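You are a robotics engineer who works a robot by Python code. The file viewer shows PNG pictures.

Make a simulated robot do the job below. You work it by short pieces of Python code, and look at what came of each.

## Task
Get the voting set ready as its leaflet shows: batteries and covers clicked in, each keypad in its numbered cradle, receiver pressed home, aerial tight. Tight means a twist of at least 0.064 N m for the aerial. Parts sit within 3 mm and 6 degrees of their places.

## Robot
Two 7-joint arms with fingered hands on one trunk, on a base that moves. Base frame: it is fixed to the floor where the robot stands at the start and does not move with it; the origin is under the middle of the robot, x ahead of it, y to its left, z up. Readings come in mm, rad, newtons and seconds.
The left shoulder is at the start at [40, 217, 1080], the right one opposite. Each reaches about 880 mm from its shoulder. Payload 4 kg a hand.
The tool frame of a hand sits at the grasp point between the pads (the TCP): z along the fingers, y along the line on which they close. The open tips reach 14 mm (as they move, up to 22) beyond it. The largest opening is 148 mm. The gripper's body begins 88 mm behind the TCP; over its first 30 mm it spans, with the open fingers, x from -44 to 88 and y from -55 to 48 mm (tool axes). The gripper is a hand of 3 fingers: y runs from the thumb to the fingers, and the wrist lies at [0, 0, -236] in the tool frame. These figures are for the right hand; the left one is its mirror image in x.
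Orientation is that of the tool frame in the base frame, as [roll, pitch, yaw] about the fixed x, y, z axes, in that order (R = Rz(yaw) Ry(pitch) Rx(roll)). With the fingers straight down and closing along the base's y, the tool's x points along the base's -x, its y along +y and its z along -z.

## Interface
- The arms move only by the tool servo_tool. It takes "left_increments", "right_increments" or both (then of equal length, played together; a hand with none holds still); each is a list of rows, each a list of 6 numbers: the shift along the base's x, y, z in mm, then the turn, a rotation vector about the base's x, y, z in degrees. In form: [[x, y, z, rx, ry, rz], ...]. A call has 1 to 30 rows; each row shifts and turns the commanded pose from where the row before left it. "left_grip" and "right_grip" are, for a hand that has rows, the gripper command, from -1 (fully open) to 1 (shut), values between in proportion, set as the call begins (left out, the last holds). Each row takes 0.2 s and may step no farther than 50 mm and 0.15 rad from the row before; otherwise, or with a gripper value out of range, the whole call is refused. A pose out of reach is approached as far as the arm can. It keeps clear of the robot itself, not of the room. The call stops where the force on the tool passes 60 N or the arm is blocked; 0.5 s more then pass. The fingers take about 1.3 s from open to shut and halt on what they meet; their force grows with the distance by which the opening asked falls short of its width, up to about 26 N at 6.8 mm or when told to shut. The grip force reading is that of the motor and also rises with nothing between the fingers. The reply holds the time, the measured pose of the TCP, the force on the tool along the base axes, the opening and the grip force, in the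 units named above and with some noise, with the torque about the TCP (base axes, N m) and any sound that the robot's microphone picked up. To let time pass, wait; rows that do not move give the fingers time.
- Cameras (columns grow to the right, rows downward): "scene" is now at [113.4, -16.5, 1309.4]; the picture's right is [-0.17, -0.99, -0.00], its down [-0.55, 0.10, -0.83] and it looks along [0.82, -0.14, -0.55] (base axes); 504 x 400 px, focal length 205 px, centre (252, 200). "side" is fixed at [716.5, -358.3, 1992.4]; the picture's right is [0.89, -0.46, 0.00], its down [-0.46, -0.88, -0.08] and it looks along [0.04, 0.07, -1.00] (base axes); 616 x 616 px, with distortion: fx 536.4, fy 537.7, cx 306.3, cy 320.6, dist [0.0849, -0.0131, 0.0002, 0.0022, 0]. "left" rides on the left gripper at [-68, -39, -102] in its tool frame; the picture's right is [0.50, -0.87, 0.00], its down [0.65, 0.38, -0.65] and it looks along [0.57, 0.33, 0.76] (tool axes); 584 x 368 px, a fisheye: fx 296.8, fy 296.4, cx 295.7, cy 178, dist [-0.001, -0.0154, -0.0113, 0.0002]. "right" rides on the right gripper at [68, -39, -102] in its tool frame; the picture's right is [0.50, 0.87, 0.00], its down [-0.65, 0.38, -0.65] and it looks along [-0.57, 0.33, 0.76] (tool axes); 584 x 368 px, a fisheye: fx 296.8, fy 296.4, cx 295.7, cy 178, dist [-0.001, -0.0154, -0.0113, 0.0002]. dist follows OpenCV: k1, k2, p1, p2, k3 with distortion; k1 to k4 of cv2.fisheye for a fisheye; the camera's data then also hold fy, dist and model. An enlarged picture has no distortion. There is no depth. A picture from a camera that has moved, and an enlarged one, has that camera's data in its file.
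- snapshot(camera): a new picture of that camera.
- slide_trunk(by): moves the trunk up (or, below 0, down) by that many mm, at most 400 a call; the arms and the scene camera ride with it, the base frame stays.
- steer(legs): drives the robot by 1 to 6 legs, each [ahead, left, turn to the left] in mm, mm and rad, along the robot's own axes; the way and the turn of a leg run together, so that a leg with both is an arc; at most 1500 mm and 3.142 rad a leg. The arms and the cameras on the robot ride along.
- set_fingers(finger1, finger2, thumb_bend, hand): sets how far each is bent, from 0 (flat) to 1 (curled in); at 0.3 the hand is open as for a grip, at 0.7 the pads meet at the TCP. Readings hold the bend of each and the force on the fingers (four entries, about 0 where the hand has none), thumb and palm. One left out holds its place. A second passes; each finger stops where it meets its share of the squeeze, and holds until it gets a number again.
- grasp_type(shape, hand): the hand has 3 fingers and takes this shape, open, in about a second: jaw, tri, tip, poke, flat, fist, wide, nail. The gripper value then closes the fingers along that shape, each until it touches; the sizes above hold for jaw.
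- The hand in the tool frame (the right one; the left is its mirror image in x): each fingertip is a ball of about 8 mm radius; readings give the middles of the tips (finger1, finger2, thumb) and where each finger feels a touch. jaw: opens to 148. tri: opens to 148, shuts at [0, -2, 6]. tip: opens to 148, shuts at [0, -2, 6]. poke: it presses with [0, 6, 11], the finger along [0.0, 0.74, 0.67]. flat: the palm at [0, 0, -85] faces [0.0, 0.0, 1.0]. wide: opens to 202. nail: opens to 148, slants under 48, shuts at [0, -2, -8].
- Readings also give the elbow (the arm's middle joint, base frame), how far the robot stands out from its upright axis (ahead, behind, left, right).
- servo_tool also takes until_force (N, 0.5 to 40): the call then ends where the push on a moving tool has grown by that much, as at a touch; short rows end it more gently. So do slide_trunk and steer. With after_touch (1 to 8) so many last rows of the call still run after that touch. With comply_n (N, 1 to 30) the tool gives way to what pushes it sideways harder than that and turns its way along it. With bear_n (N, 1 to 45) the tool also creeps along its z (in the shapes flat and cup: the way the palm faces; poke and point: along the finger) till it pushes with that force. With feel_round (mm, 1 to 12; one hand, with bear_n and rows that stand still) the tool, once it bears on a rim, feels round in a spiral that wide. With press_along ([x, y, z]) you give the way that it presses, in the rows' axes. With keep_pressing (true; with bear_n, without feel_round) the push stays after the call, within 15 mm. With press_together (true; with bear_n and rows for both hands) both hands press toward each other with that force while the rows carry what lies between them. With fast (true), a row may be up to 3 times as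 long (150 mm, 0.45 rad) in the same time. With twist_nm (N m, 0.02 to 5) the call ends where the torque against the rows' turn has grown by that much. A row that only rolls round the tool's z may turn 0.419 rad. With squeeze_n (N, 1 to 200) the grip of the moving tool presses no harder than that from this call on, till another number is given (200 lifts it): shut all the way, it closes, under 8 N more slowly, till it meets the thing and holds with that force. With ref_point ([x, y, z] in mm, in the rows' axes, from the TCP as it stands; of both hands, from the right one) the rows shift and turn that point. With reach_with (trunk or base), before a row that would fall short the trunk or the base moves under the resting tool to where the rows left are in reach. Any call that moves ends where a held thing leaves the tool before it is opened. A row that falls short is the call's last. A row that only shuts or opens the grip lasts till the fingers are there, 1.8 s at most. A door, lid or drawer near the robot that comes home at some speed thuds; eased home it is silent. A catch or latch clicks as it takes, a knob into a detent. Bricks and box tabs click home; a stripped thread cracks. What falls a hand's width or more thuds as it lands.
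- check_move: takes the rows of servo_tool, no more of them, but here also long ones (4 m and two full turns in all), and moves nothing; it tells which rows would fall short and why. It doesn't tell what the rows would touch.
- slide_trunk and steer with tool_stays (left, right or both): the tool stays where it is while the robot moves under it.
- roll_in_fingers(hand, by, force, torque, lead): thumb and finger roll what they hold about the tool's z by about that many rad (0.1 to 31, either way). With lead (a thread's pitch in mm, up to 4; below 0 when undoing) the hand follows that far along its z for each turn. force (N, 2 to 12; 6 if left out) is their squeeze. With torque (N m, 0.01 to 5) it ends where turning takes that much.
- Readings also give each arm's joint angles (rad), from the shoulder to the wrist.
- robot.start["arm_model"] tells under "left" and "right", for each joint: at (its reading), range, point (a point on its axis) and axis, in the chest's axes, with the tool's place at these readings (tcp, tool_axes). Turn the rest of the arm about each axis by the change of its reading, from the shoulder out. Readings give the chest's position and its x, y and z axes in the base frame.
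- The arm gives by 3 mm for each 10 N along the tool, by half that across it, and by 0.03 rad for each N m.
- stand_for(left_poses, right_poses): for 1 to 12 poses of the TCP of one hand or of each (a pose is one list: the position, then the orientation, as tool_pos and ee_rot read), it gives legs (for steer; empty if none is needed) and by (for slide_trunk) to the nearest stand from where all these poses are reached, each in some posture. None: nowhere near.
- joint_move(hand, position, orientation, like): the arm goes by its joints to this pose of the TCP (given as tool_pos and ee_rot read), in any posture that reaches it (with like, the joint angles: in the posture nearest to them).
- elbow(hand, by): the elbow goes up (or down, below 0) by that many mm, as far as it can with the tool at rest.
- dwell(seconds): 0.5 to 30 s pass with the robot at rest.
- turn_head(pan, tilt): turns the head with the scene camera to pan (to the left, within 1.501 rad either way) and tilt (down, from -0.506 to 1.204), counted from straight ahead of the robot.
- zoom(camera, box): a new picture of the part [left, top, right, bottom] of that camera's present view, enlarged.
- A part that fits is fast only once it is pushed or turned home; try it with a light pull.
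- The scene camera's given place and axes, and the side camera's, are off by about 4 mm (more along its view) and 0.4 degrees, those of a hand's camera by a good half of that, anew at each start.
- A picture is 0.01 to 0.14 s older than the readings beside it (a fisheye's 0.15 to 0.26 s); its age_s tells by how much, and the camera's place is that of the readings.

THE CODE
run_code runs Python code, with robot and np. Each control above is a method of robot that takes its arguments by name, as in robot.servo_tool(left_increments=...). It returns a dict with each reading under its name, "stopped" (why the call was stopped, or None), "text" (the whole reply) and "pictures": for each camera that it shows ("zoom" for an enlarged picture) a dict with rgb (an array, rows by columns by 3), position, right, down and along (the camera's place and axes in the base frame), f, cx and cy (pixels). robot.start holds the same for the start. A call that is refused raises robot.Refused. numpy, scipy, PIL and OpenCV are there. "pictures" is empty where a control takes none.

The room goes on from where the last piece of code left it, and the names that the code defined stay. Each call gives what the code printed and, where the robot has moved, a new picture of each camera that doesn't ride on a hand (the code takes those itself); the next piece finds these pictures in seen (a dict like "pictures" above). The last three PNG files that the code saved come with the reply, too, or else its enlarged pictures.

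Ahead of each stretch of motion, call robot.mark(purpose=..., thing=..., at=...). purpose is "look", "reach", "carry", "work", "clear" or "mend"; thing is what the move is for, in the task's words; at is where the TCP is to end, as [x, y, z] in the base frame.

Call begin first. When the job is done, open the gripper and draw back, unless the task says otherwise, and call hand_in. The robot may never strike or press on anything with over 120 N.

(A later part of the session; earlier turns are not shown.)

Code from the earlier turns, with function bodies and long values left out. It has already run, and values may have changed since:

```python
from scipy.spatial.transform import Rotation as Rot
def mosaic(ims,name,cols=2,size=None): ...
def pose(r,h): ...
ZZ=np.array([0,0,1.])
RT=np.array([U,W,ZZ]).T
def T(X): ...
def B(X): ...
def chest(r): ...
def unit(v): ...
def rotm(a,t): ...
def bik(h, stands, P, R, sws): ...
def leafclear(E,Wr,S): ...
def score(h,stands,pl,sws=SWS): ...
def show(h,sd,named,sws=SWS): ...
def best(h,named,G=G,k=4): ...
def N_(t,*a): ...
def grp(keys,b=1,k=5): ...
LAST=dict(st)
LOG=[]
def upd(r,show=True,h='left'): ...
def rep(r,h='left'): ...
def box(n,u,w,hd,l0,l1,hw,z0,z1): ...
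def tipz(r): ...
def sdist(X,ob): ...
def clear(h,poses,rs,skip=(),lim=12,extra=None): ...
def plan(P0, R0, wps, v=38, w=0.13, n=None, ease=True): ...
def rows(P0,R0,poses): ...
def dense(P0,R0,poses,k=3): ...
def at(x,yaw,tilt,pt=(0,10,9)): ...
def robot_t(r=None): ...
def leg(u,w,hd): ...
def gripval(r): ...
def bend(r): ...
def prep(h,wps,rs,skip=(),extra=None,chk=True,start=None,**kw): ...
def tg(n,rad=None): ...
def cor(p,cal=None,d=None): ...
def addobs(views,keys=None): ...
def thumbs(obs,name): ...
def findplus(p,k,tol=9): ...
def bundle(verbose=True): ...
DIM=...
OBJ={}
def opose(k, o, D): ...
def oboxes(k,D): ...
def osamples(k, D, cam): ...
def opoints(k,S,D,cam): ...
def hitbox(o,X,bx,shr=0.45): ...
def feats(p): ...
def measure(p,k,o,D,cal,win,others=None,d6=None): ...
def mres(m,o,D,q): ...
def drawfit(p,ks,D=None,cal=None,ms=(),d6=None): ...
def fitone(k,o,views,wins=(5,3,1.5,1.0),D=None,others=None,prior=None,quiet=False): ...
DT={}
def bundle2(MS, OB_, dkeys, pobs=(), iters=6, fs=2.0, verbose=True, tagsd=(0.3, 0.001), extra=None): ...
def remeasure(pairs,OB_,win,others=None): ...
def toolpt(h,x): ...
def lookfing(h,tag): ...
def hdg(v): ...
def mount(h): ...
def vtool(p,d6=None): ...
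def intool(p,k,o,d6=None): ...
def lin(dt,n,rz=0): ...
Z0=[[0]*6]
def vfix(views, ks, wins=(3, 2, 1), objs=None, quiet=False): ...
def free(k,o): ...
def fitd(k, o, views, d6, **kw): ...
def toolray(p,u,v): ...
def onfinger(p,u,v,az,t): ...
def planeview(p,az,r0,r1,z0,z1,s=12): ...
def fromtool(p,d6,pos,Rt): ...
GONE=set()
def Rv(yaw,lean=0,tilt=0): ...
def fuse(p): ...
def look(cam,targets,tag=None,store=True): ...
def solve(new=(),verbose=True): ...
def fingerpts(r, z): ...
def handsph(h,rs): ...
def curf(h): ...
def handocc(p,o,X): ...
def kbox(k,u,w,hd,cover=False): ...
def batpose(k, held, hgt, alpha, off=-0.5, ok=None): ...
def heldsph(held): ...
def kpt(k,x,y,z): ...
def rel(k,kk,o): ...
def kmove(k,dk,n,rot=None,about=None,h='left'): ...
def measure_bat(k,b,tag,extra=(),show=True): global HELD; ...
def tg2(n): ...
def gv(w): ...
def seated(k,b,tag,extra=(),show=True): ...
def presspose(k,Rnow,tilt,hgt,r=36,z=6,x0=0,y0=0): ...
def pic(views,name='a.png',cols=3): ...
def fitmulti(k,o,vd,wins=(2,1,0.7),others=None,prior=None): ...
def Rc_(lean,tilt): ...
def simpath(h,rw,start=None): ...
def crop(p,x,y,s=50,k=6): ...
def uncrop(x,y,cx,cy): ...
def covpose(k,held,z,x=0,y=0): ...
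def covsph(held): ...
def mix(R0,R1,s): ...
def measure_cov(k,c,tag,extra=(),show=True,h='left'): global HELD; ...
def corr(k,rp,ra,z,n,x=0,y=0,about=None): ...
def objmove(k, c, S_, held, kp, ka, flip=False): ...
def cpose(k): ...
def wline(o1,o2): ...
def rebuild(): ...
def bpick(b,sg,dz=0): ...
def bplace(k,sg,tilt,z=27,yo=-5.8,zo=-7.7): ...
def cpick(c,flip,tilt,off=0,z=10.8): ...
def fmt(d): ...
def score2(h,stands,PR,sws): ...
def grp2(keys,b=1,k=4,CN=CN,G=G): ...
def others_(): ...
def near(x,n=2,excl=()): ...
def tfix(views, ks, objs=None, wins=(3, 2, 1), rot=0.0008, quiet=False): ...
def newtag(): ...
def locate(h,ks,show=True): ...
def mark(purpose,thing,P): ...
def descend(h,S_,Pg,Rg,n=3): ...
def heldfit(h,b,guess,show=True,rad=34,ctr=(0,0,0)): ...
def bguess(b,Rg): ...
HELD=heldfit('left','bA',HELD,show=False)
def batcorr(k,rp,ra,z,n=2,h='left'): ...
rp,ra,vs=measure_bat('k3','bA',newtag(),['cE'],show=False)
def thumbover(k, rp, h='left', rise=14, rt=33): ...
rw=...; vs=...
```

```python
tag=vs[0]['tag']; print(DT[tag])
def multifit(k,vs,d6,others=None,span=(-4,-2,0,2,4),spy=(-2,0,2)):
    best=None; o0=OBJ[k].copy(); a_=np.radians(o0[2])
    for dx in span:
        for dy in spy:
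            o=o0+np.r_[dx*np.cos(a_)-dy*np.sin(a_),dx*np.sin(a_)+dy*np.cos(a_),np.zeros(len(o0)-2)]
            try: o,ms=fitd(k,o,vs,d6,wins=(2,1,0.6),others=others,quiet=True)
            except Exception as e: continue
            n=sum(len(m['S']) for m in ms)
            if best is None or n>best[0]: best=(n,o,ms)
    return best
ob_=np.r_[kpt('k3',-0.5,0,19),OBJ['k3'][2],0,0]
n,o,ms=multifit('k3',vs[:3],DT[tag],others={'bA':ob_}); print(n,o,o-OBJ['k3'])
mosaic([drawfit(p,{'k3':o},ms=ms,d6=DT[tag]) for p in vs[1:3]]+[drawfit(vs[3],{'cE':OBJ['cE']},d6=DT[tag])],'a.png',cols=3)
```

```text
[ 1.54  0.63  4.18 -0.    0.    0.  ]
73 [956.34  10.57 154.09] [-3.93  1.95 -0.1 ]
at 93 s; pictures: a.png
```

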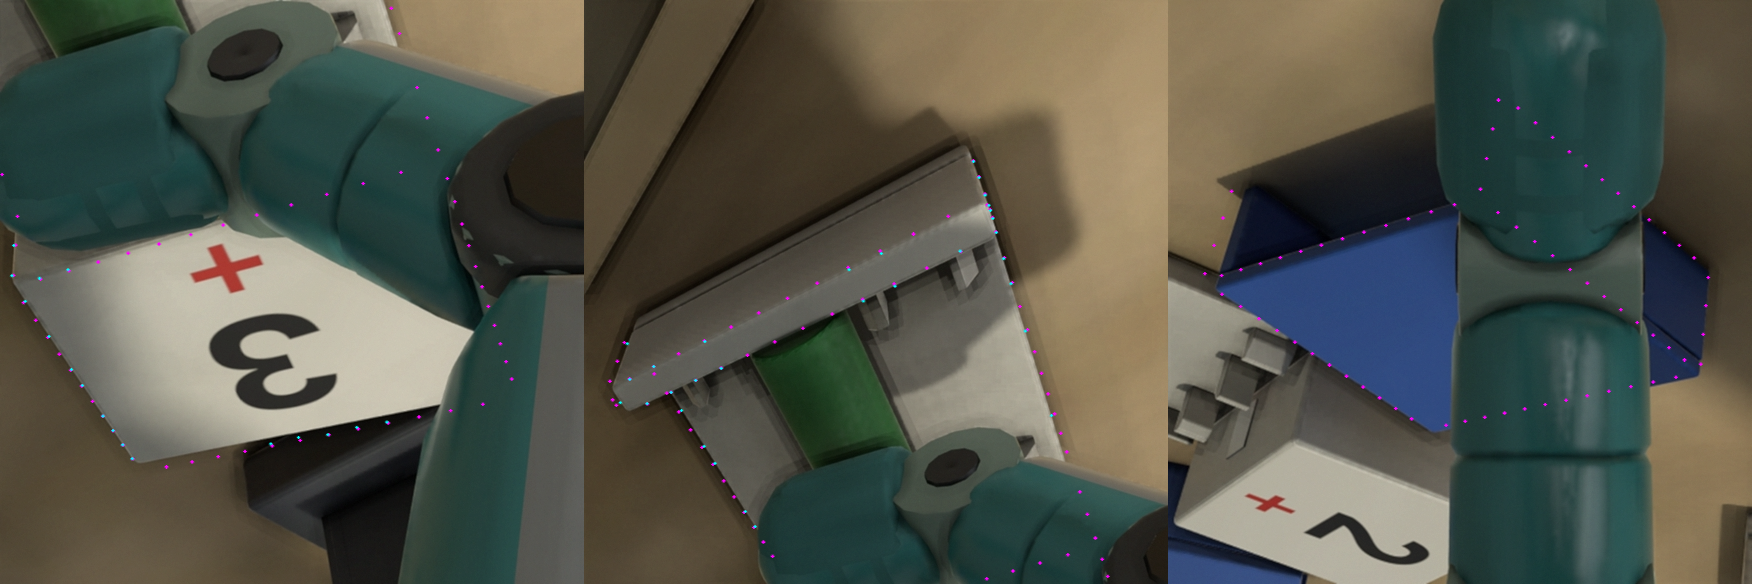

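```python
OBJ['k3']=OBJ['k3']-np.array([1.64,1.57,0.67]); rebuild()
objs={**others_(),'bA':ob_}
d6,ms=vfix(vs[:4],['k3','k3','k3','cE'],objs=objs); DT[tag]=d6
o,ms2=fitd('bA',ob_,vs[:1],d6,wins=(3,2,1),others={'k3':OBJ['k3']},prior=[1,1,5,3,5,.01],quiet=True); print(rel('k3','bA',o))
mosaic([drawfit(p,{'k3':OBJ['k3']},ms=ms,d6=d6) for p in vs[1:3]]+[drawfit(vs[3],{'cE':OBJ['cE']},ms=ms,d6=d6)],'a.png',cols=3)
P,R=vtool(vs[0],d6); Pk,Rk=opose('k3',OBJ['k3'],DIM)
S=handsph('left',curf('left')); X=(P+S[:,:3]@R.T-Pk)@Rk
print(np.c_[X,X[:,2]-S[:,3]][[0,1,2,4,10,11,12,14,20,21,22,23,24]].round(1))
```

```text
vfix [ 0.73 -1.82 -0.72] [-0.   -0.11 -0.04] [('k3', 43, 0.02), ('k3', 24, 0.01), ('k3', 49, 0.03), ('cE', 32, 0.12)]
no edges bA
(array([-1.27, -2.14, 19.  ]), array([0.67, 0.  , 0.  ]))
[[-22.2 -42.9  43.4  35.4]
 [-25.6 -44.6  44.8  34.6]
 [-29.8 -46.7  46.6  36.4]
 [-41.5 -52.5  51.4  41.1]
 [ 19.1 -43.3  44.8  36.8]
 [ 22.4 -45.   46.2  36. ]
 [ 26.6 -47.2  48.   37.8]
 [ 38.1 -53.3  52.9  42.6]
 [ -1.3  -6.6  38.2  30.2]
 [ -1.2  -2.6  38.6  28.4]
 [ -1.2   2.3  39.2  29. ]
 [ -1.2   7.3  39.7  29.5]
 [ -1.1  16.2  40.7  30.4]]
at 93 s; pictures: a.png
```

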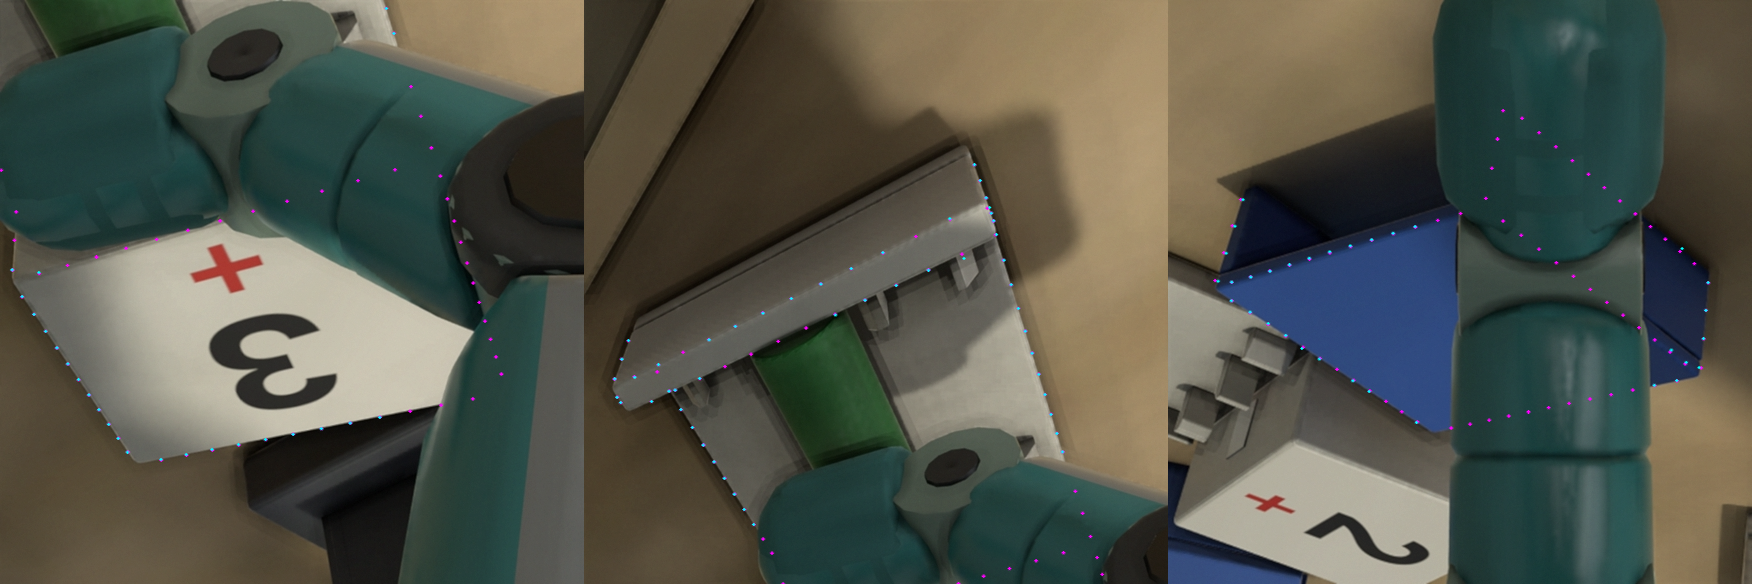

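```python
r=upd(robot.servo_tool(left_increments=kmove('k3',[0,0,-14],4),until_force=12))
print(r['text'][:300])
def seated2(k,b,extra=(),h='left',show=True,z=13):
    tag=newtag(); vs,full=look(h,[('b',kpt(k,0,0,12),36),(k,kpt(k,45,0,20),36),(k,kpt(k,-15,0,10),38)]+[tg2(e) for e in extra],tag)
    ob_=np.r_[kpt(k,-0.5,0,z),OBJ[k][2],0,0]; objs={**others_(),b:ob_}
    d6,ms=vfix(vs,[k,k,k]+list(extra),objs=objs); DT[tag]=d6
    o,ms2=fitd(b,ob_,vs[:1],d6,wins=(4,3,2,1),others={k:OBJ[k]},prior=[1,1,5,3,5,.01],quiet=True); rp,ra=rel(k,b,o); print('battery in bay',rp,ra,len(ms2[0]['S']) if ms2 else 0)
    if show: mosaic([drawfit(vs[0],{b:o},ms=ms2,d6=d6)]+[drawfit(p,{k:OBJ[k]},ms=ms,d6=d6) for p in vs[1:3]],'a.png',cols=3)
    return vs
vs=seated2('k3','bA',['cE'])
```

```text
t 94.0 stop None | left tcp [975.51  37.78 837.5 ] y-heading 62.9 tilt 9.5 F [0.15 0.17 5.9 ] w 32.5 gf 0.0
   q [1.466, 0.843, -2.051, 0.595, -1.728, 1.459, -1.864] elb [ 715.  115. 1159.] bend [0.66, 0.66, 0.55] ff [0.1, 0.0, 0.0, 0.0, 5.7, 0.0] tips [[-20.5, 12.0, -7.7], [21.1, 11.5, -8.6], [-0.3, -22.7, -8.5]]
   extra {'left_touch': [None, None, [0.0, -33.6, -4.2]], "left joints allow a turn about the tool's z of": [1.047, -4.887]}
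time: 94.0
left_tool_pos: [919.2, -328.8, 837.5]
left_ee_rot: [2.975, -0.005, 2.287]
left_ft_force: [0.2, 0.1, 5.9]
left_ft_torque: [-0.11, 0.18, 0.01]
left_width: 32.5
left_grasp_force: 0.0
left_shape: nail
left_bend: [0.66, 0.66, 0.55]
left_finger forces: [0.1, 0.0, 0.0, 0.0, 5.7, 0.0]
left_finger
vfix [ 0.19 -1.25  0.11] [ 0.01 -0.14 -0.06] [('k3', 48, 0.03), ('k3', 27, 0.04), ('k3', 50, 0.05), ('cE', 30, 0.09)]
battery in bay [-0.22  0.06 16.36] [ 0.11 -2.53 -0.  ] 15
at 94 s; pictures: scene, side, a.png
```

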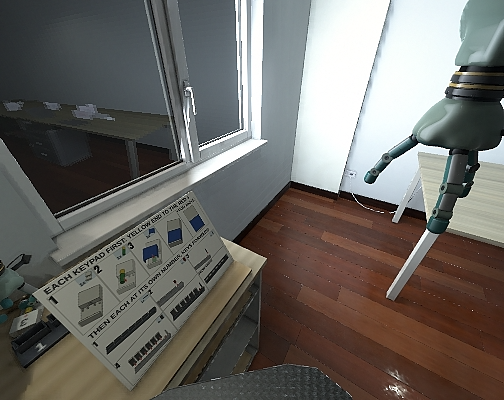

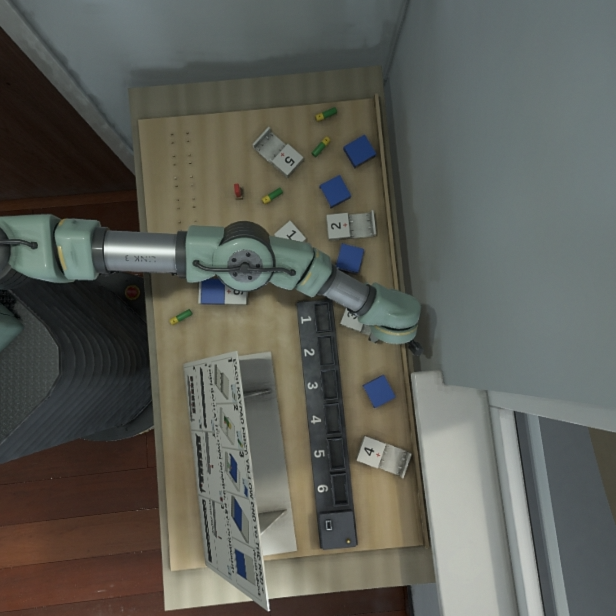

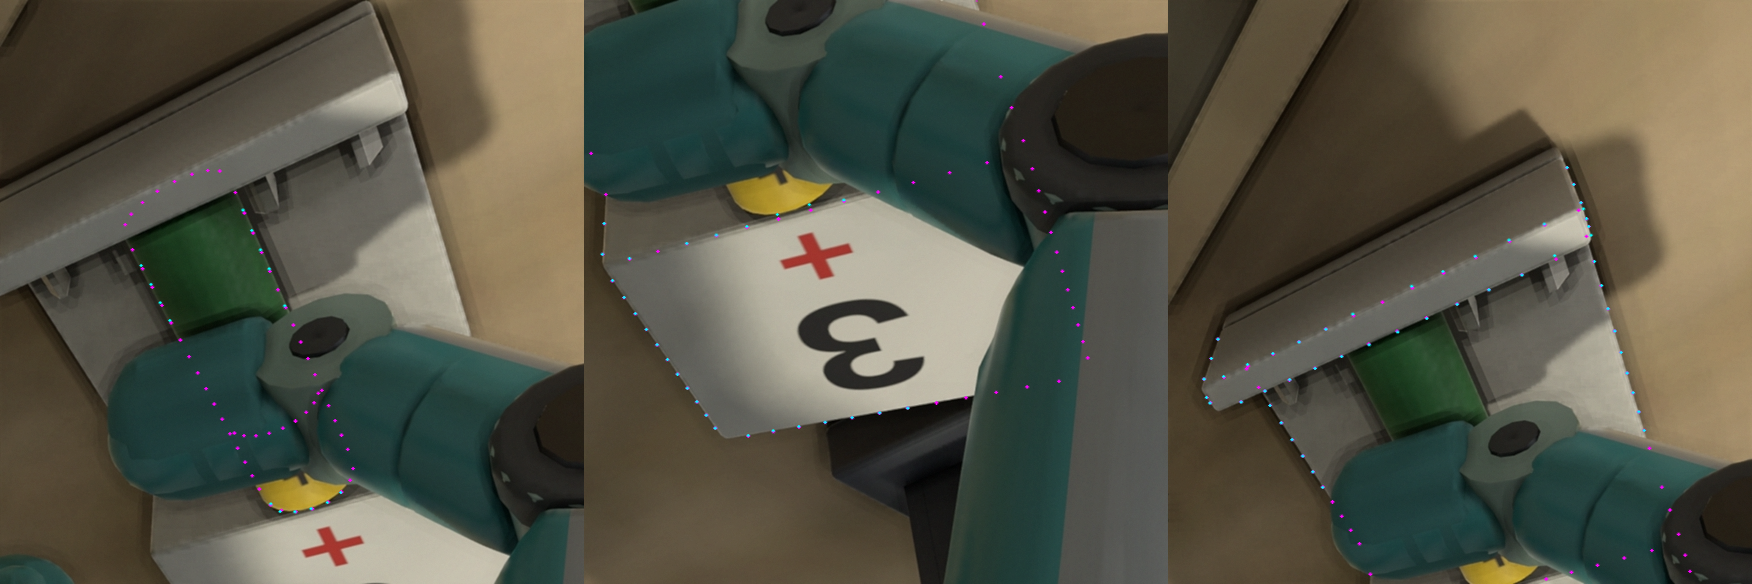

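```python
r=upd(robot.servo_tool(left_increments=kmove('k3',[0,0,-8],3),until_force=9))
print([l for l in r['text'].split('\n') if 'heard' in l])
vs=seated2('k3','bA',['cE'])
```

```text
t 95.3 stop None | left tcp [975.04  37.59 831.9 ] y-heading 63.0 tilt 9.4 F [ 0.24  1.28 12.9 ] w 32.8 gf 0.1
   q [1.449, 0.836, -2.039, 0.572, -1.716, 1.449, -1.874] elb [ 713.  114. 1153.] bend [0.66, 0.66, 0.55] ff [0.1, 0.0, 0.0, 0.0, 12.4, 0.1] tips [[-20.5, 12.0, -7.7], [21.1, 11.5, -8.6], [-0.3, -22.7, -8.5]]
   extra {'left_touch': [None, None, [0.3, -32.8, -4.1]], "left joints allow a turn about the tool's z of": [1.047, -4.887], 'heard': 'snap'}
['heard: snap']
vfix [-0.11 -0.7  -0.05] [ 0.02 -0.17  0.  ] [('k3', 51, 0.04), ('k3', 28, 0.04), ('k3', 44, 0.04), ('cE', 28, 0.16)]
battery in bay [-0.2   0.22 11.26] [0.4  0.57 0.  ] 13
at 95 s; pictures: scene, side, a.png
```

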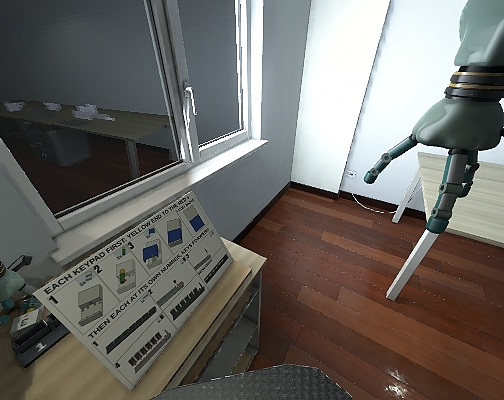

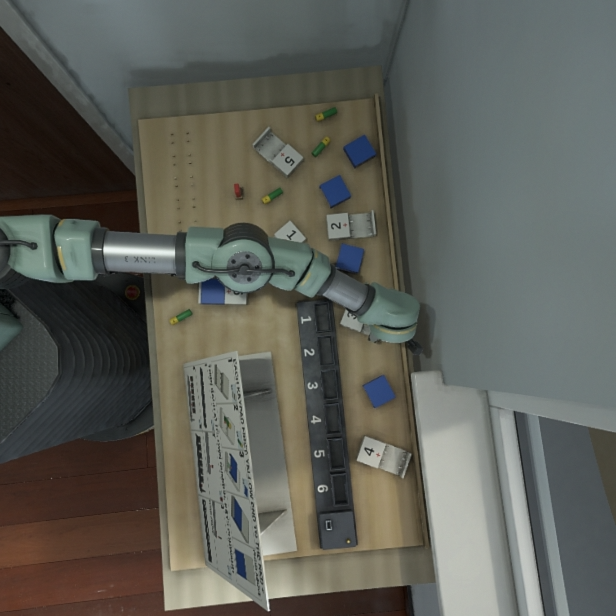

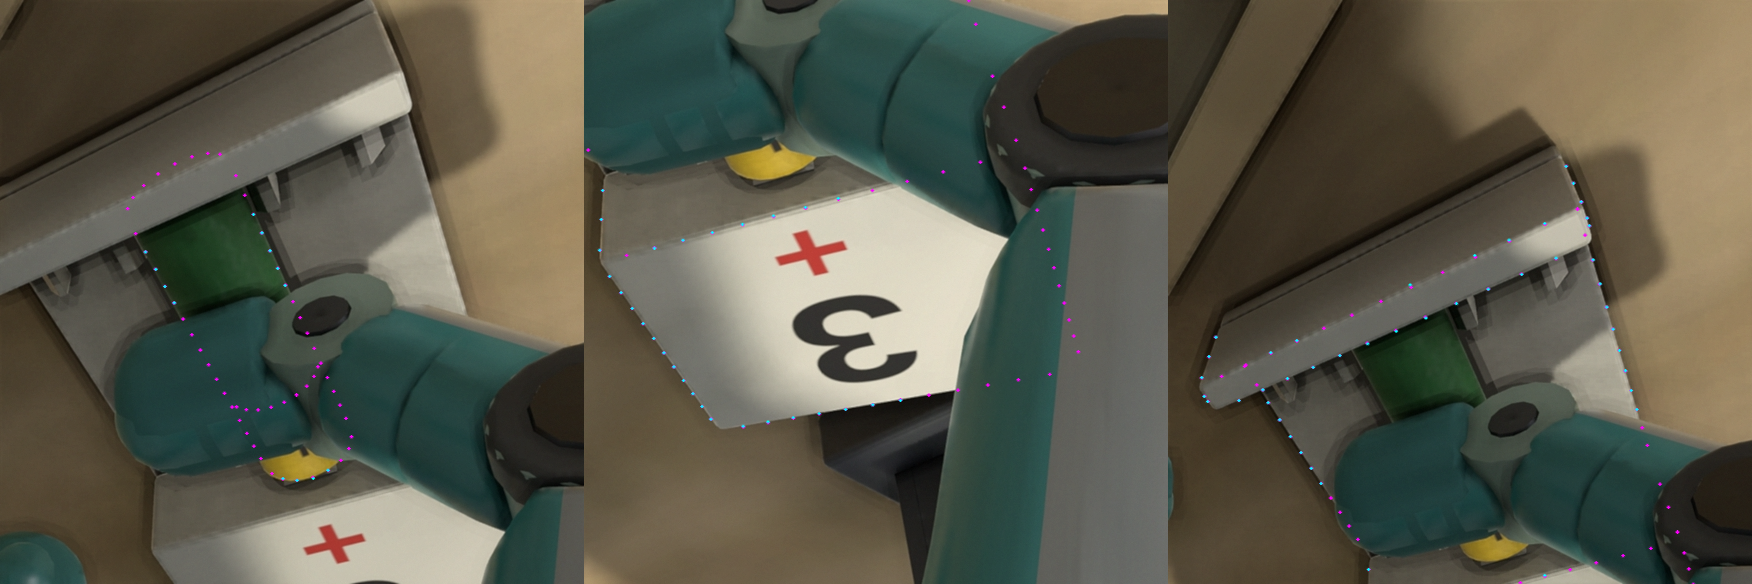

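```python
def arc(h,goal,hov=22,up=25,top=70,fr=(0.25,0.75),S_=None):
    P0,R0=S_ or pose(LAST,h); Pg,Rg=goal; zt=max(P0[2],Pg[2])+top
    w=[(P0+[0,0,up]+(Pg-P0)*[.02,.02,0],R0)]
    for f_ in fr: w.append((np.r_[(P0+(Pg-P0)*f_)[:2],zt],mix(R0,Rg,f_)))
    w+=[(Pg+[0,0,hov+16]-(Pg-P0)*[.015,.015,0],Rg),(Pg+[0,0,hov],Rg)]
    return w
Pg,Rg=bpick('bD',-1,0.8)
rw=prep('left',arc('left',(Pg,Rg),top=65),curf('left'),skip=('k3',))
print(np.round(rw,1))
```

```text
20 rows; clear {'aerial': (34.5, 57, 6), 'rail': (8.3, 0, 1), 'wall': (31.8, 0, 6), 'bD': (11.5, 59, 1)}
  chk: left hand would fall short: row 14, 15, 16, 17, 18, 19 (row 14: joint 7 at its end (1 is at the shoulder); short by 16.0 mm and 0.105 rad; another posture of the arm reaches the last pose; with reach_with the robot looks for a place from which the rows are in reach)
[[ -1.1   4.   18.2  -0.   -0.    0. ]
 [ -3.2  11.3  17.4   0.2   0.4  -4.8]
 [ -4.7  16.6  13.4   0.2   0.6  -7.3]
 [ -5.4  19.    9.6   0.2   0.6  -7.3]
 [ -5.6  19.7   5.4   0.2   0.6  -7.3]
 [ -5.4  18.8   1.1   0.2   0.6  -7.3]
 [ -5.4  18.8   0.    0.2   0.6  -7.3]
 [ -5.5  19.2   0.    0.2   0.6  -7.3]
 [ -5.6  19.5   0.    0.2   0.6  -7.3]
 [ -5.6  19.6   0.    0.2   0.6  -7.3]
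 [ -5.6  19.6   0.    0.2   0.6  -7.3]
 [ -5.6  19.5   0.    0.2   0.6  -7.3]
 [ -5.5  19.3   0.    0.2   0.6  -7.3]
 [ -5.4  19.    0.    0.2   0.6  -7.3]
 [ -5.4  19.   -1.5   0.2   0.6  -7.3]
 [ -5.7  19.8  -6.7   0.2   0.6  -7.3]
 [ -5.5  19.1 -11.5   0.2   0.6  -7.3]
 [ -4.9  17.  -15.6   0.2   0.6  -7.3]
 [ -2.9  10.1 -14.5   0.1   0.4  -4.4]
 [ -1.    3.4 -12.6   0.    0.    0. ]]
at 95 s; pictures: scene, side
```

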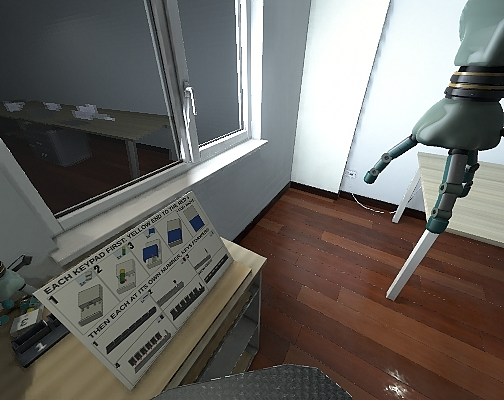

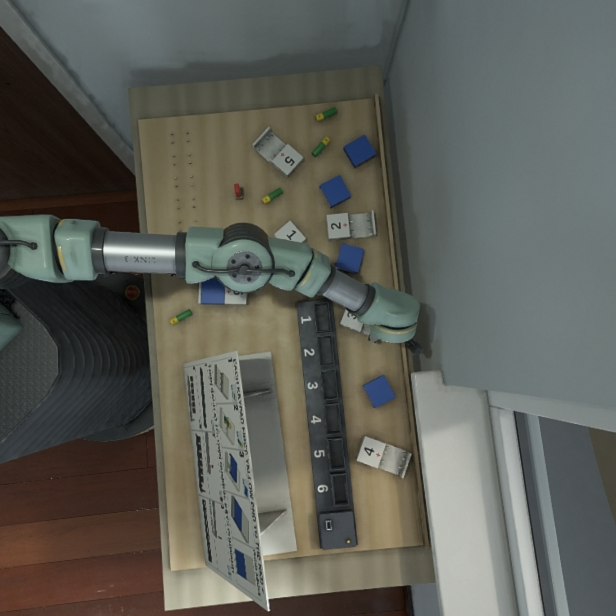

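```python
F33=[(24,-8.2)]*3; FB=[(8.3,-8),(8.3,-8),(20,-7.4)]
HB0=(np.array([0,-7,-5.5]),None)
def tryb(b,k,sg,alpha=10):
    Pg,Rg=bpick(b,sg,0.8); H=(np.array([0,-7,-5.5]),bguess(b,Rg)[1]); Pp,Rp=batpose(k,H,10,alpha)
    print(b,k,sg,'pick',fmt(Pg,Rg) if 0 else '',clear('left',[(Pg,Rg)],F33,skip=(b,'table')),'place',clear('left',[(Pp,Rp)],F33,skip=(k,b)))
    Pq=Pp+np.r_[unit(np.r_[Rp[:2,1],0])[:2]*27,-3]; print('    press',clear('left',[(Pq,Rp)],F33,skip=(k,b)))
    q=LAST['left_joint angles']; ch=chest(LAST); P0,R0=pose(LAST,'left')
    return (Pg,Rg),(Pp,Rp)
for b,k in [('bD','k2'),('bD','k1'),('bE','k1'),('bE','k2'),('bF','k5'),('bE','k5')]:
    for sg in (1,-1): tryb(b,k,sg)
```

```text
bD k2 1 pick  {'recv': (-11.2, 0, 16), 'k5h': (-3.6, 0, 4)} place {'wall': (30.2, 0, 34), 'table': (11.5, 0, 21), 'cE': (5.1, 0, 24)}
    press {'rail': (10.1, 0, 4), 'wall': (30.2, 0, 34), 'table': (8.5, 0, 21), 'cD': (3.6, 0, 13)}
bD k2 -1 pick  {'aerial': (34.2, 0, 6)} place {'table': (11.5, 0, 21), 'cE': (11.6, 0, 4)}
    press {'rail': (9.9, 0, 14), 'table': (8.5, 0, 21), 'cE': (-1.2, 0, 1)}
bD k1 1 pick  {'recv': (-11.2, 0, 16), 'k5h': (-3.6, 0, 4)} place {'aerial': (10.0, 0, 26), 'table': (11.5, 0, 21)}
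    press {'aerial': (24.8, 0, 26), 'table': (8.5, 0, 21)}
bD k1 -1 pick  {'aerial': (34.2, 0, 6)} place {'aerial': (20.3, 0, 14), 'table': (11.5, 0, 21)}
    press {'aerial': (-3.7, 0, 13), 'table': (8.5, 0, 21)}
bE k1 1 pick  {'cC': (3.2, 0, 14)} place {'aerial': (10.0, 0, 26), 'table': (11.5, 0, 21)}
    press {'aerial': (24.8, 0, 26), 'table': (8.5, 0, 21)}
bE k1 -1 pick  {'k5h': (-3.0, 0, 14), 'bF': (2.8, 0, 4)} place {'aerial': (20.3, 0, 14), 'table': (11.5, 0, 21)}
    press {'aerial': (-3.7, 0, 13), 'table': (8.5, 0, 21)}
bE k2 1 pick  {'cC': (3.2, 0, 14)} place {'wall': (30.2, 0, 34), 'table': (11.5, 0, 21), 'cE': (5.1, 0, 24)}
    press {'rail': (10.1, 0, 4), 'wall': (30.2, 0, 34), 'table': (8.5, 0, 21), 'cD': (3.6, 0, 13)}
bE k2 -1 pick  {'k5h': (-3.0, 0, 14), 'bF': (2.8, 0, 4)} place {'table': (11.5, 0, 21), 'cE': (11.6, 0, 4)}
    press {'rail': (9.9, 0, 14), 'table': (8.5, 0, 21), 'cE': (-1.2, 0, 1)}
bF k5 1 pick  {'bE': (10.8, 0, 24)} place {'table': (11.5, 0, 21)}
    press {'table': (8.5, 0, 21)}
bF k5 -1 pick  {} place {'table': (11.5, 0, 21)}
    press {'table': (8.5, 0, 21)}
bE k5 1 pick  {'cC': (3.2, 0, 14)} place {'table': (11.5, 0, 21)}
    press {'table': (8.5, 0, 21)}
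bE k5 -1 pick  {'k5h': (-3.0, 0, 14), 'bF': (2.8, 0, 4)} place {'table': (11.5, 0, 21)}
    press {'table': (8.5, 0, 21)}
at 95 s; pictures: none, as the robot has not moved
```

```python
def yhead(R): y=RT.T@R[:,1]; return np.degrees(np.arctan2(y[1],y[0]))%360
def spin(R0,R1,f,turn):
    # blend with a chosen total turn (deg) about the vertical
    Rz=lambda a:rotm(ZZ,np.radians(a)); return Rz(turn*f)@mix(R0,Rz(-turn)@R1,f)
def arc2(h,goal,turn=None,hov=22,up=22,top=70,S_=None,via=None,f0=0.04,f1=0.99,nf=7):
    P0,R0=S_ or pose(LAST,h); Pg,Rg=goal; zt=max(P0[2],Pg[2])+top
    tw=np.degrees(Rot.from_matrix(Rg@R0.T).as_rotvec()[2]); 
    if turn is not None: tw=tw+360*round((turn-tw)/360)
    w=[(P0+[0,0,up]+(Pg-P0)*[.02,.02,0],spin(R0,Rg,f0,tw))]
    for f_ in np.linspace(0.2,0.8,nf):
        p_=np.r_[(P0+(Pg-P0)*f_)[:2],zt]
        if via is not None: p_=p_+B(via)*np.sin(np.pi*f_)
        w.append((p_,spin(R0,Rg,f_,tw)))
    w+=[(Pg+[0,0,hov+14]-(Pg-P0)*[.015,.015,0],spin(R0,Rg,f1,tw)),(Pg+[0,0,hov],Rg)]
    return w
Pg,Rg=bpick('bD',-1,0.8)
rw=prep('left',arc2('left',(Pg,Rg),turn=234,top=60),curf('left'),skip=('k3',),w=0.146)
print(np.round(rw,1)); simpath('left',rw)
```

```text
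30 rows; clear {'aerial': (32.2, 81, 6), 'rail': (5.8, 0, 1), 'wall': (24.3, 10, 34), 'bD': (11.5, 89, 1)}
  chk: every row is in reach
[[ -0.7   2.5  10.9  -0.1   0.1   4.1]
 [ -1.7   5.9  13.9  -0.2   0.2   7. ]
 [ -3.1  10.9  12.3  -0.3   0.1   8.3]
 [ -4.   13.9  10.7  -0.3   0.1   8.3]
 [ -4.3  15.1   8.   -0.3   0.1   8.3]
 [ -4.1  14.3   4.   -0.3   0.1   8.3]
 [ -3.5  12.3   0.3  -0.3  -0.    8.3]
 [ -3.3  11.7   0.   -0.3  -0.1   8.3]
 [ -3.3  11.6   0.   -0.3  -0.1   8.3]
 [ -3.4  11.8   0.   -0.3  -0.2   8.3]
 [ -3.4  11.8   0.   -0.3  -0.2   8.3]
 [ -3.4  11.8   0.   -0.3  -0.2   8.3]
 [ -3.4  11.8   0.   -0.2  -0.3   8.3]
 [ -3.4  11.8   0.   -0.2  -0.3   8.3]
 [ -3.4  11.8   0.   -0.2  -0.3   8.3]
 [ -3.4  11.8   0.   -0.1  -0.3   8.3]
 [ -3.4  11.8   0.   -0.1  -0.3   8.3]
 [ -3.4  11.8   0.   -0.   -0.3   8.3]
 [ -3.4  11.8   0.    0.1  -0.3   8.3]
 [ -3.4  11.8   0.    0.1  -0.3   8.3]
 [ -3.4  11.8   0.    0.2  -0.3   8.3]
 [ -3.4  11.8   0.    0.2  -0.3   8.3]
 [ -3.4  11.7   0.    0.2  -0.3   8.3]
 [ -3.3  11.5  -0.8   0.3  -0.2   8.3]
 [ -3.2  11.3  -3.7   0.3  -0.1   8.3]
 [ -3.2  11.2  -6.7   0.3  -0.1   8.3]
 [ -3.2  11.3  -9.7   0.3  -0.1   8.3]
 [ -3.3  11.6 -12.6   0.3  -0.1   8.3]
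 [ -2.5   8.6 -11.3   0.2  -0.1   5.8]
 [ -1.2   4.1 -12.5   0.1   0.    1.9]]
  sim: q end [ 1.93  2.   -2.16  1.76 -2.25  1.61  2.24] max err 0.0 elbow end [ 535.  457. 1137.] w range 114.0 457.0 zmin 1137.0 leaf 158
at 95 s; pictures: scene, side
```

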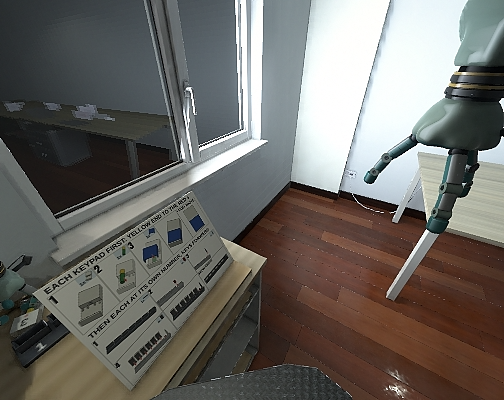

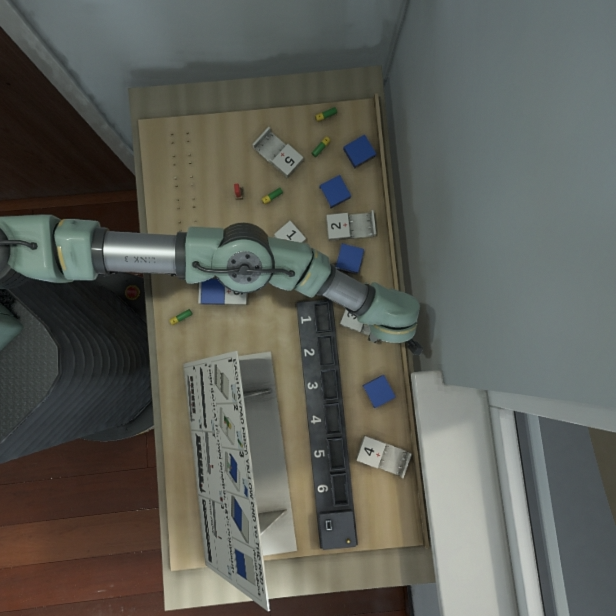

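```python
P0,R0=pose(LAST,'left'); S_=(P0+[0,0,11],R0)
ps=plan(*S_,arc2('left',(Pg,Rg),turn=234,top=52,S_=S_,up=12),w=0.146,n=29,ease=False)
rw=[[0,0,11.,0,0,0]]+rows(*S_,ps); A_=np.array(rw); print(len(rw),np.linalg.norm(A_[:,3:],axis=1).max(),A_[-3:].round(1))
print(clear('left',dense(*S_,ps),curf('left'),('k3',)))
mark('reach','battery for keypad 2',Pg)
r=upd(robot.servo_tool(left_increments=rw))
S_=locate('left',['bD','k1','k5']); print('tool',T(S_[0]),'goal',T(Pg),yhead(S_[1]),yhead(Rg))
```

```text
30 8.102740793078379 [[ -3.2  11.1 -10.5   0.3  -0.1   8.1]
 [ -3.3  11.4 -13.4   0.3  -0.1   8.1]
 [ -3.4  11.9 -23.2   0.3  -0.1   7.1]]
{'aerial': (32.2, 80, 6), 'wall': (24.2, 8, 34), 'bD': (11.5, 86, 1)}
t 101.9 stop None | left tcp [762.36 310.35 827.  ] y-heading 296.8 tilt 0.3 F [-0.13  0.59 -1.1 ] w 32.9 gf 0.0
   q [1.946, 2.016, -2.18, 1.765, -2.253, 1.59, 2.238] elb [ 532.  455. 1133.] bend [0.66, 0.66, 0.55] ff [0.0, 0.0, 0.0, 0.0, 0.0, 0.0] tips [[-20.5, 12.0, -7.7], [21.1, 11.5, -8.6], [0.0, -23.8, -8.4]]
   extra {"left joints allow a turn about the tool's z of": [5.411, -1.222]}
tfix [0.72 1.19 0.17] [-0.    0.01 -0.17] [('bD', 47, 0.21), ('k1', 42, 0.1), ('k5', 46, 0.09)]
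tool [763.   311.17 827.76] goal [762.86 310.57 812.57] 296.623808688503 296.79432801364624
at 102 s; pictures: scene, side, a.png
```

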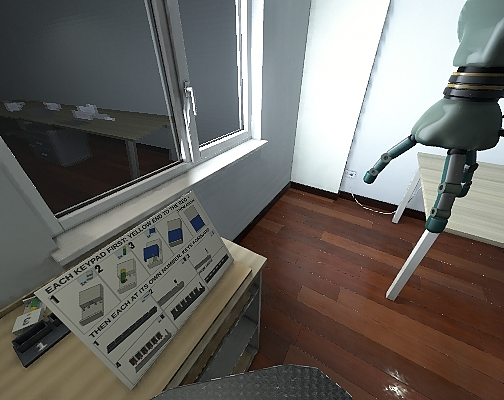

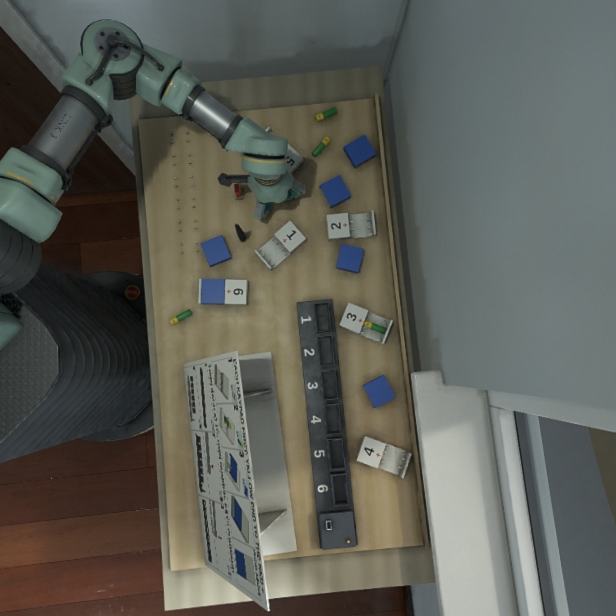

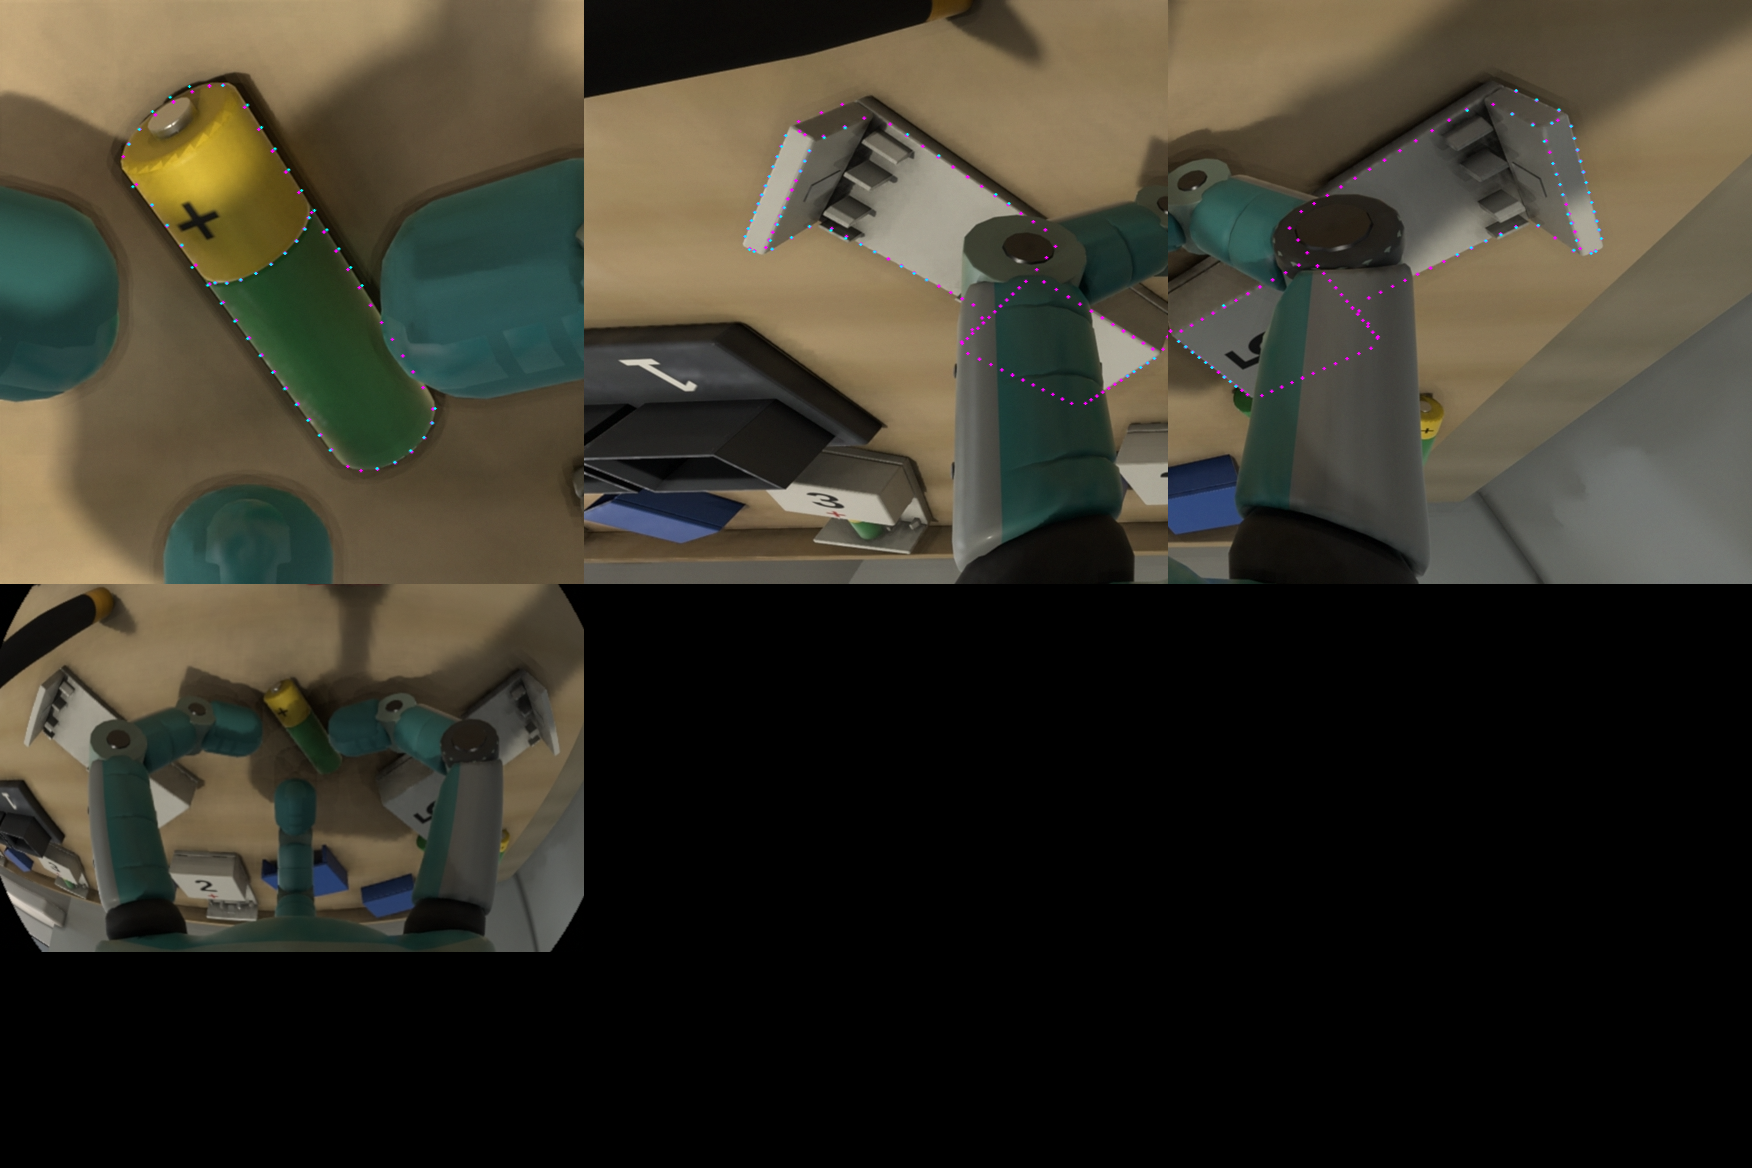

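```python
r=upd(robot.servo_tool(left_increments=descend('left',S_,Pg,Rg,n=2)+Z0))
r=upd(robot.servo_tool(left_increments=Z0,left_grip=1,squeeze_n=5))
print(LAST['left_finger forces'])
```

```text
t 103.3 stop None | left tcp [761.04 311.22 812.2 ] y-heading 296.7 tilt 0.2 F [ 0.26  0.43 -0.7 ] w 32.9 gf 0.1
   q [1.969, 2.002, -2.246, 1.738, -2.243, 1.545, 2.257] elb [ 534.  457. 1129.] bend [0.66, 0.66, 0.55] ff [0.0, 0.4, 0.0, 0.0, 0.0, 0.0] tips [[-20.5, 12.0, -7.7], [21.1, 11.5, -8.6], [0.0, -23.8, -8.4]]
   extra {"left joints allow a turn about the tool's z of": [5.411, -1.222]}
t 104.6 stop None | left tcp [762.12 309.06 812.8 ] y-heading 296.7 tilt 0.2 F [-0.54 -0.    0.9 ] w 17.7 gf 4.9
   q [1.969, 1.998, -2.248, 1.738, -2.243, 1.545, 2.258] elb [ 534.  457. 1129.] bend [0.72, 0.72, 0.57] ff [1.6, 1.9, 0.0, 0.1, 3.5, 0.0] tips [[-13.1, 8.0, -9.0], [10.7, 7.3, -8.9], [-0.2, -19.2, -9.1]]
   extra {'left_mean force': [-0.16, -0.08, -0.13], 'left_touch': [[-11.5, 0.8, -9.0], [11.2, 1.4, -7.1], [-0.3, -12.4, -8.3]], 'right_mean force': [0.03, 0.2, 0.01], "left joints allow a turn about the tool's z of": [5.411, -1.222]}
[1.6, 1.9, 0.0, 0.1, 3.5, 0.0]
at 105 s; pictures: scene, side
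```

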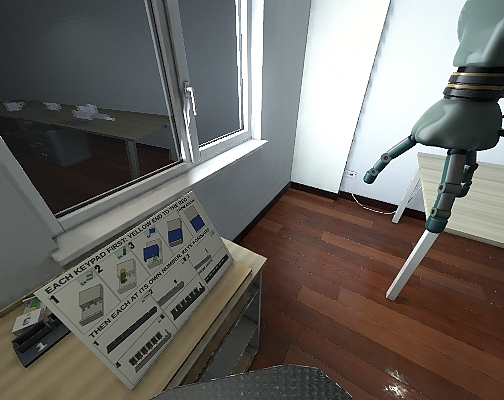

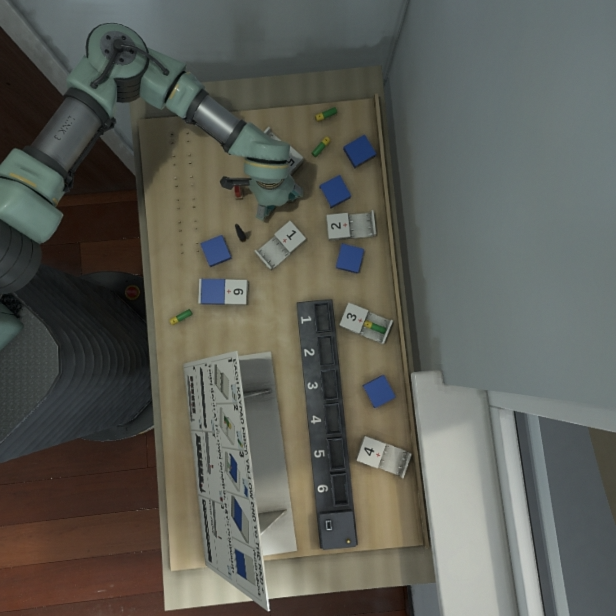

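```python
HELD=heldfit('left','bD',bguess('bD',Rg)); GONE.add('bD'); rebuild()
Pp,Rp=batpose('k2',HELD,22,12)
rw=prep('left',arc2('left',(Pp,Rp),hov=0,top=22,up=25,f0=0,nf=3),curf('left'),extra=heldsph(HELD),skip=('table',)); simpath('left',rw); print(np.round(rw,1))
```

```text
held [-1.71 -6.91 -8.58] [-1.   -0.04 -0.02] n 41 change [-2.   0.2  1.1 -2.3 -1.2 -0. ]
9 rows; clear {'k2h': (7.0, 26, 40), 'k2e': (6.4, 26, 36)}
  chk: every row is in reach
  sim: q end [ 1.63  1.31 -2.38  0.77 -1.08  1.23  1.32] max err 0.0 elbow end [ 691.  287. 1183.] w range 287.0 456.0 zmin 1135.0 leaf 309
[[  1.2  -1.3  16.8   0.    0.    0. ]
 [ 11.1 -11.8  22.6  -1.1  -0.1  -2.3]
 [ 22.  -23.4   8.3  -1.8  -0.2  -3.6]
 [ 23.2 -24.6   0.   -2.   -0.   -3.9]
 [ 23.2 -24.6   0.   -2.    0.1  -3.9]
 [ 23.2 -24.6   0.   -2.    0.2  -3.9]
 [ 23.2 -24.6  -1.6  -1.8   0.3  -3.7]
 [ 14.1 -15.   -8.8  -1.3   0.3  -2.7]
 [  1.3  -1.4 -11.6  -0.1   0.   -0.2]]
at 105 s; pictures: scene, side, a.png
```

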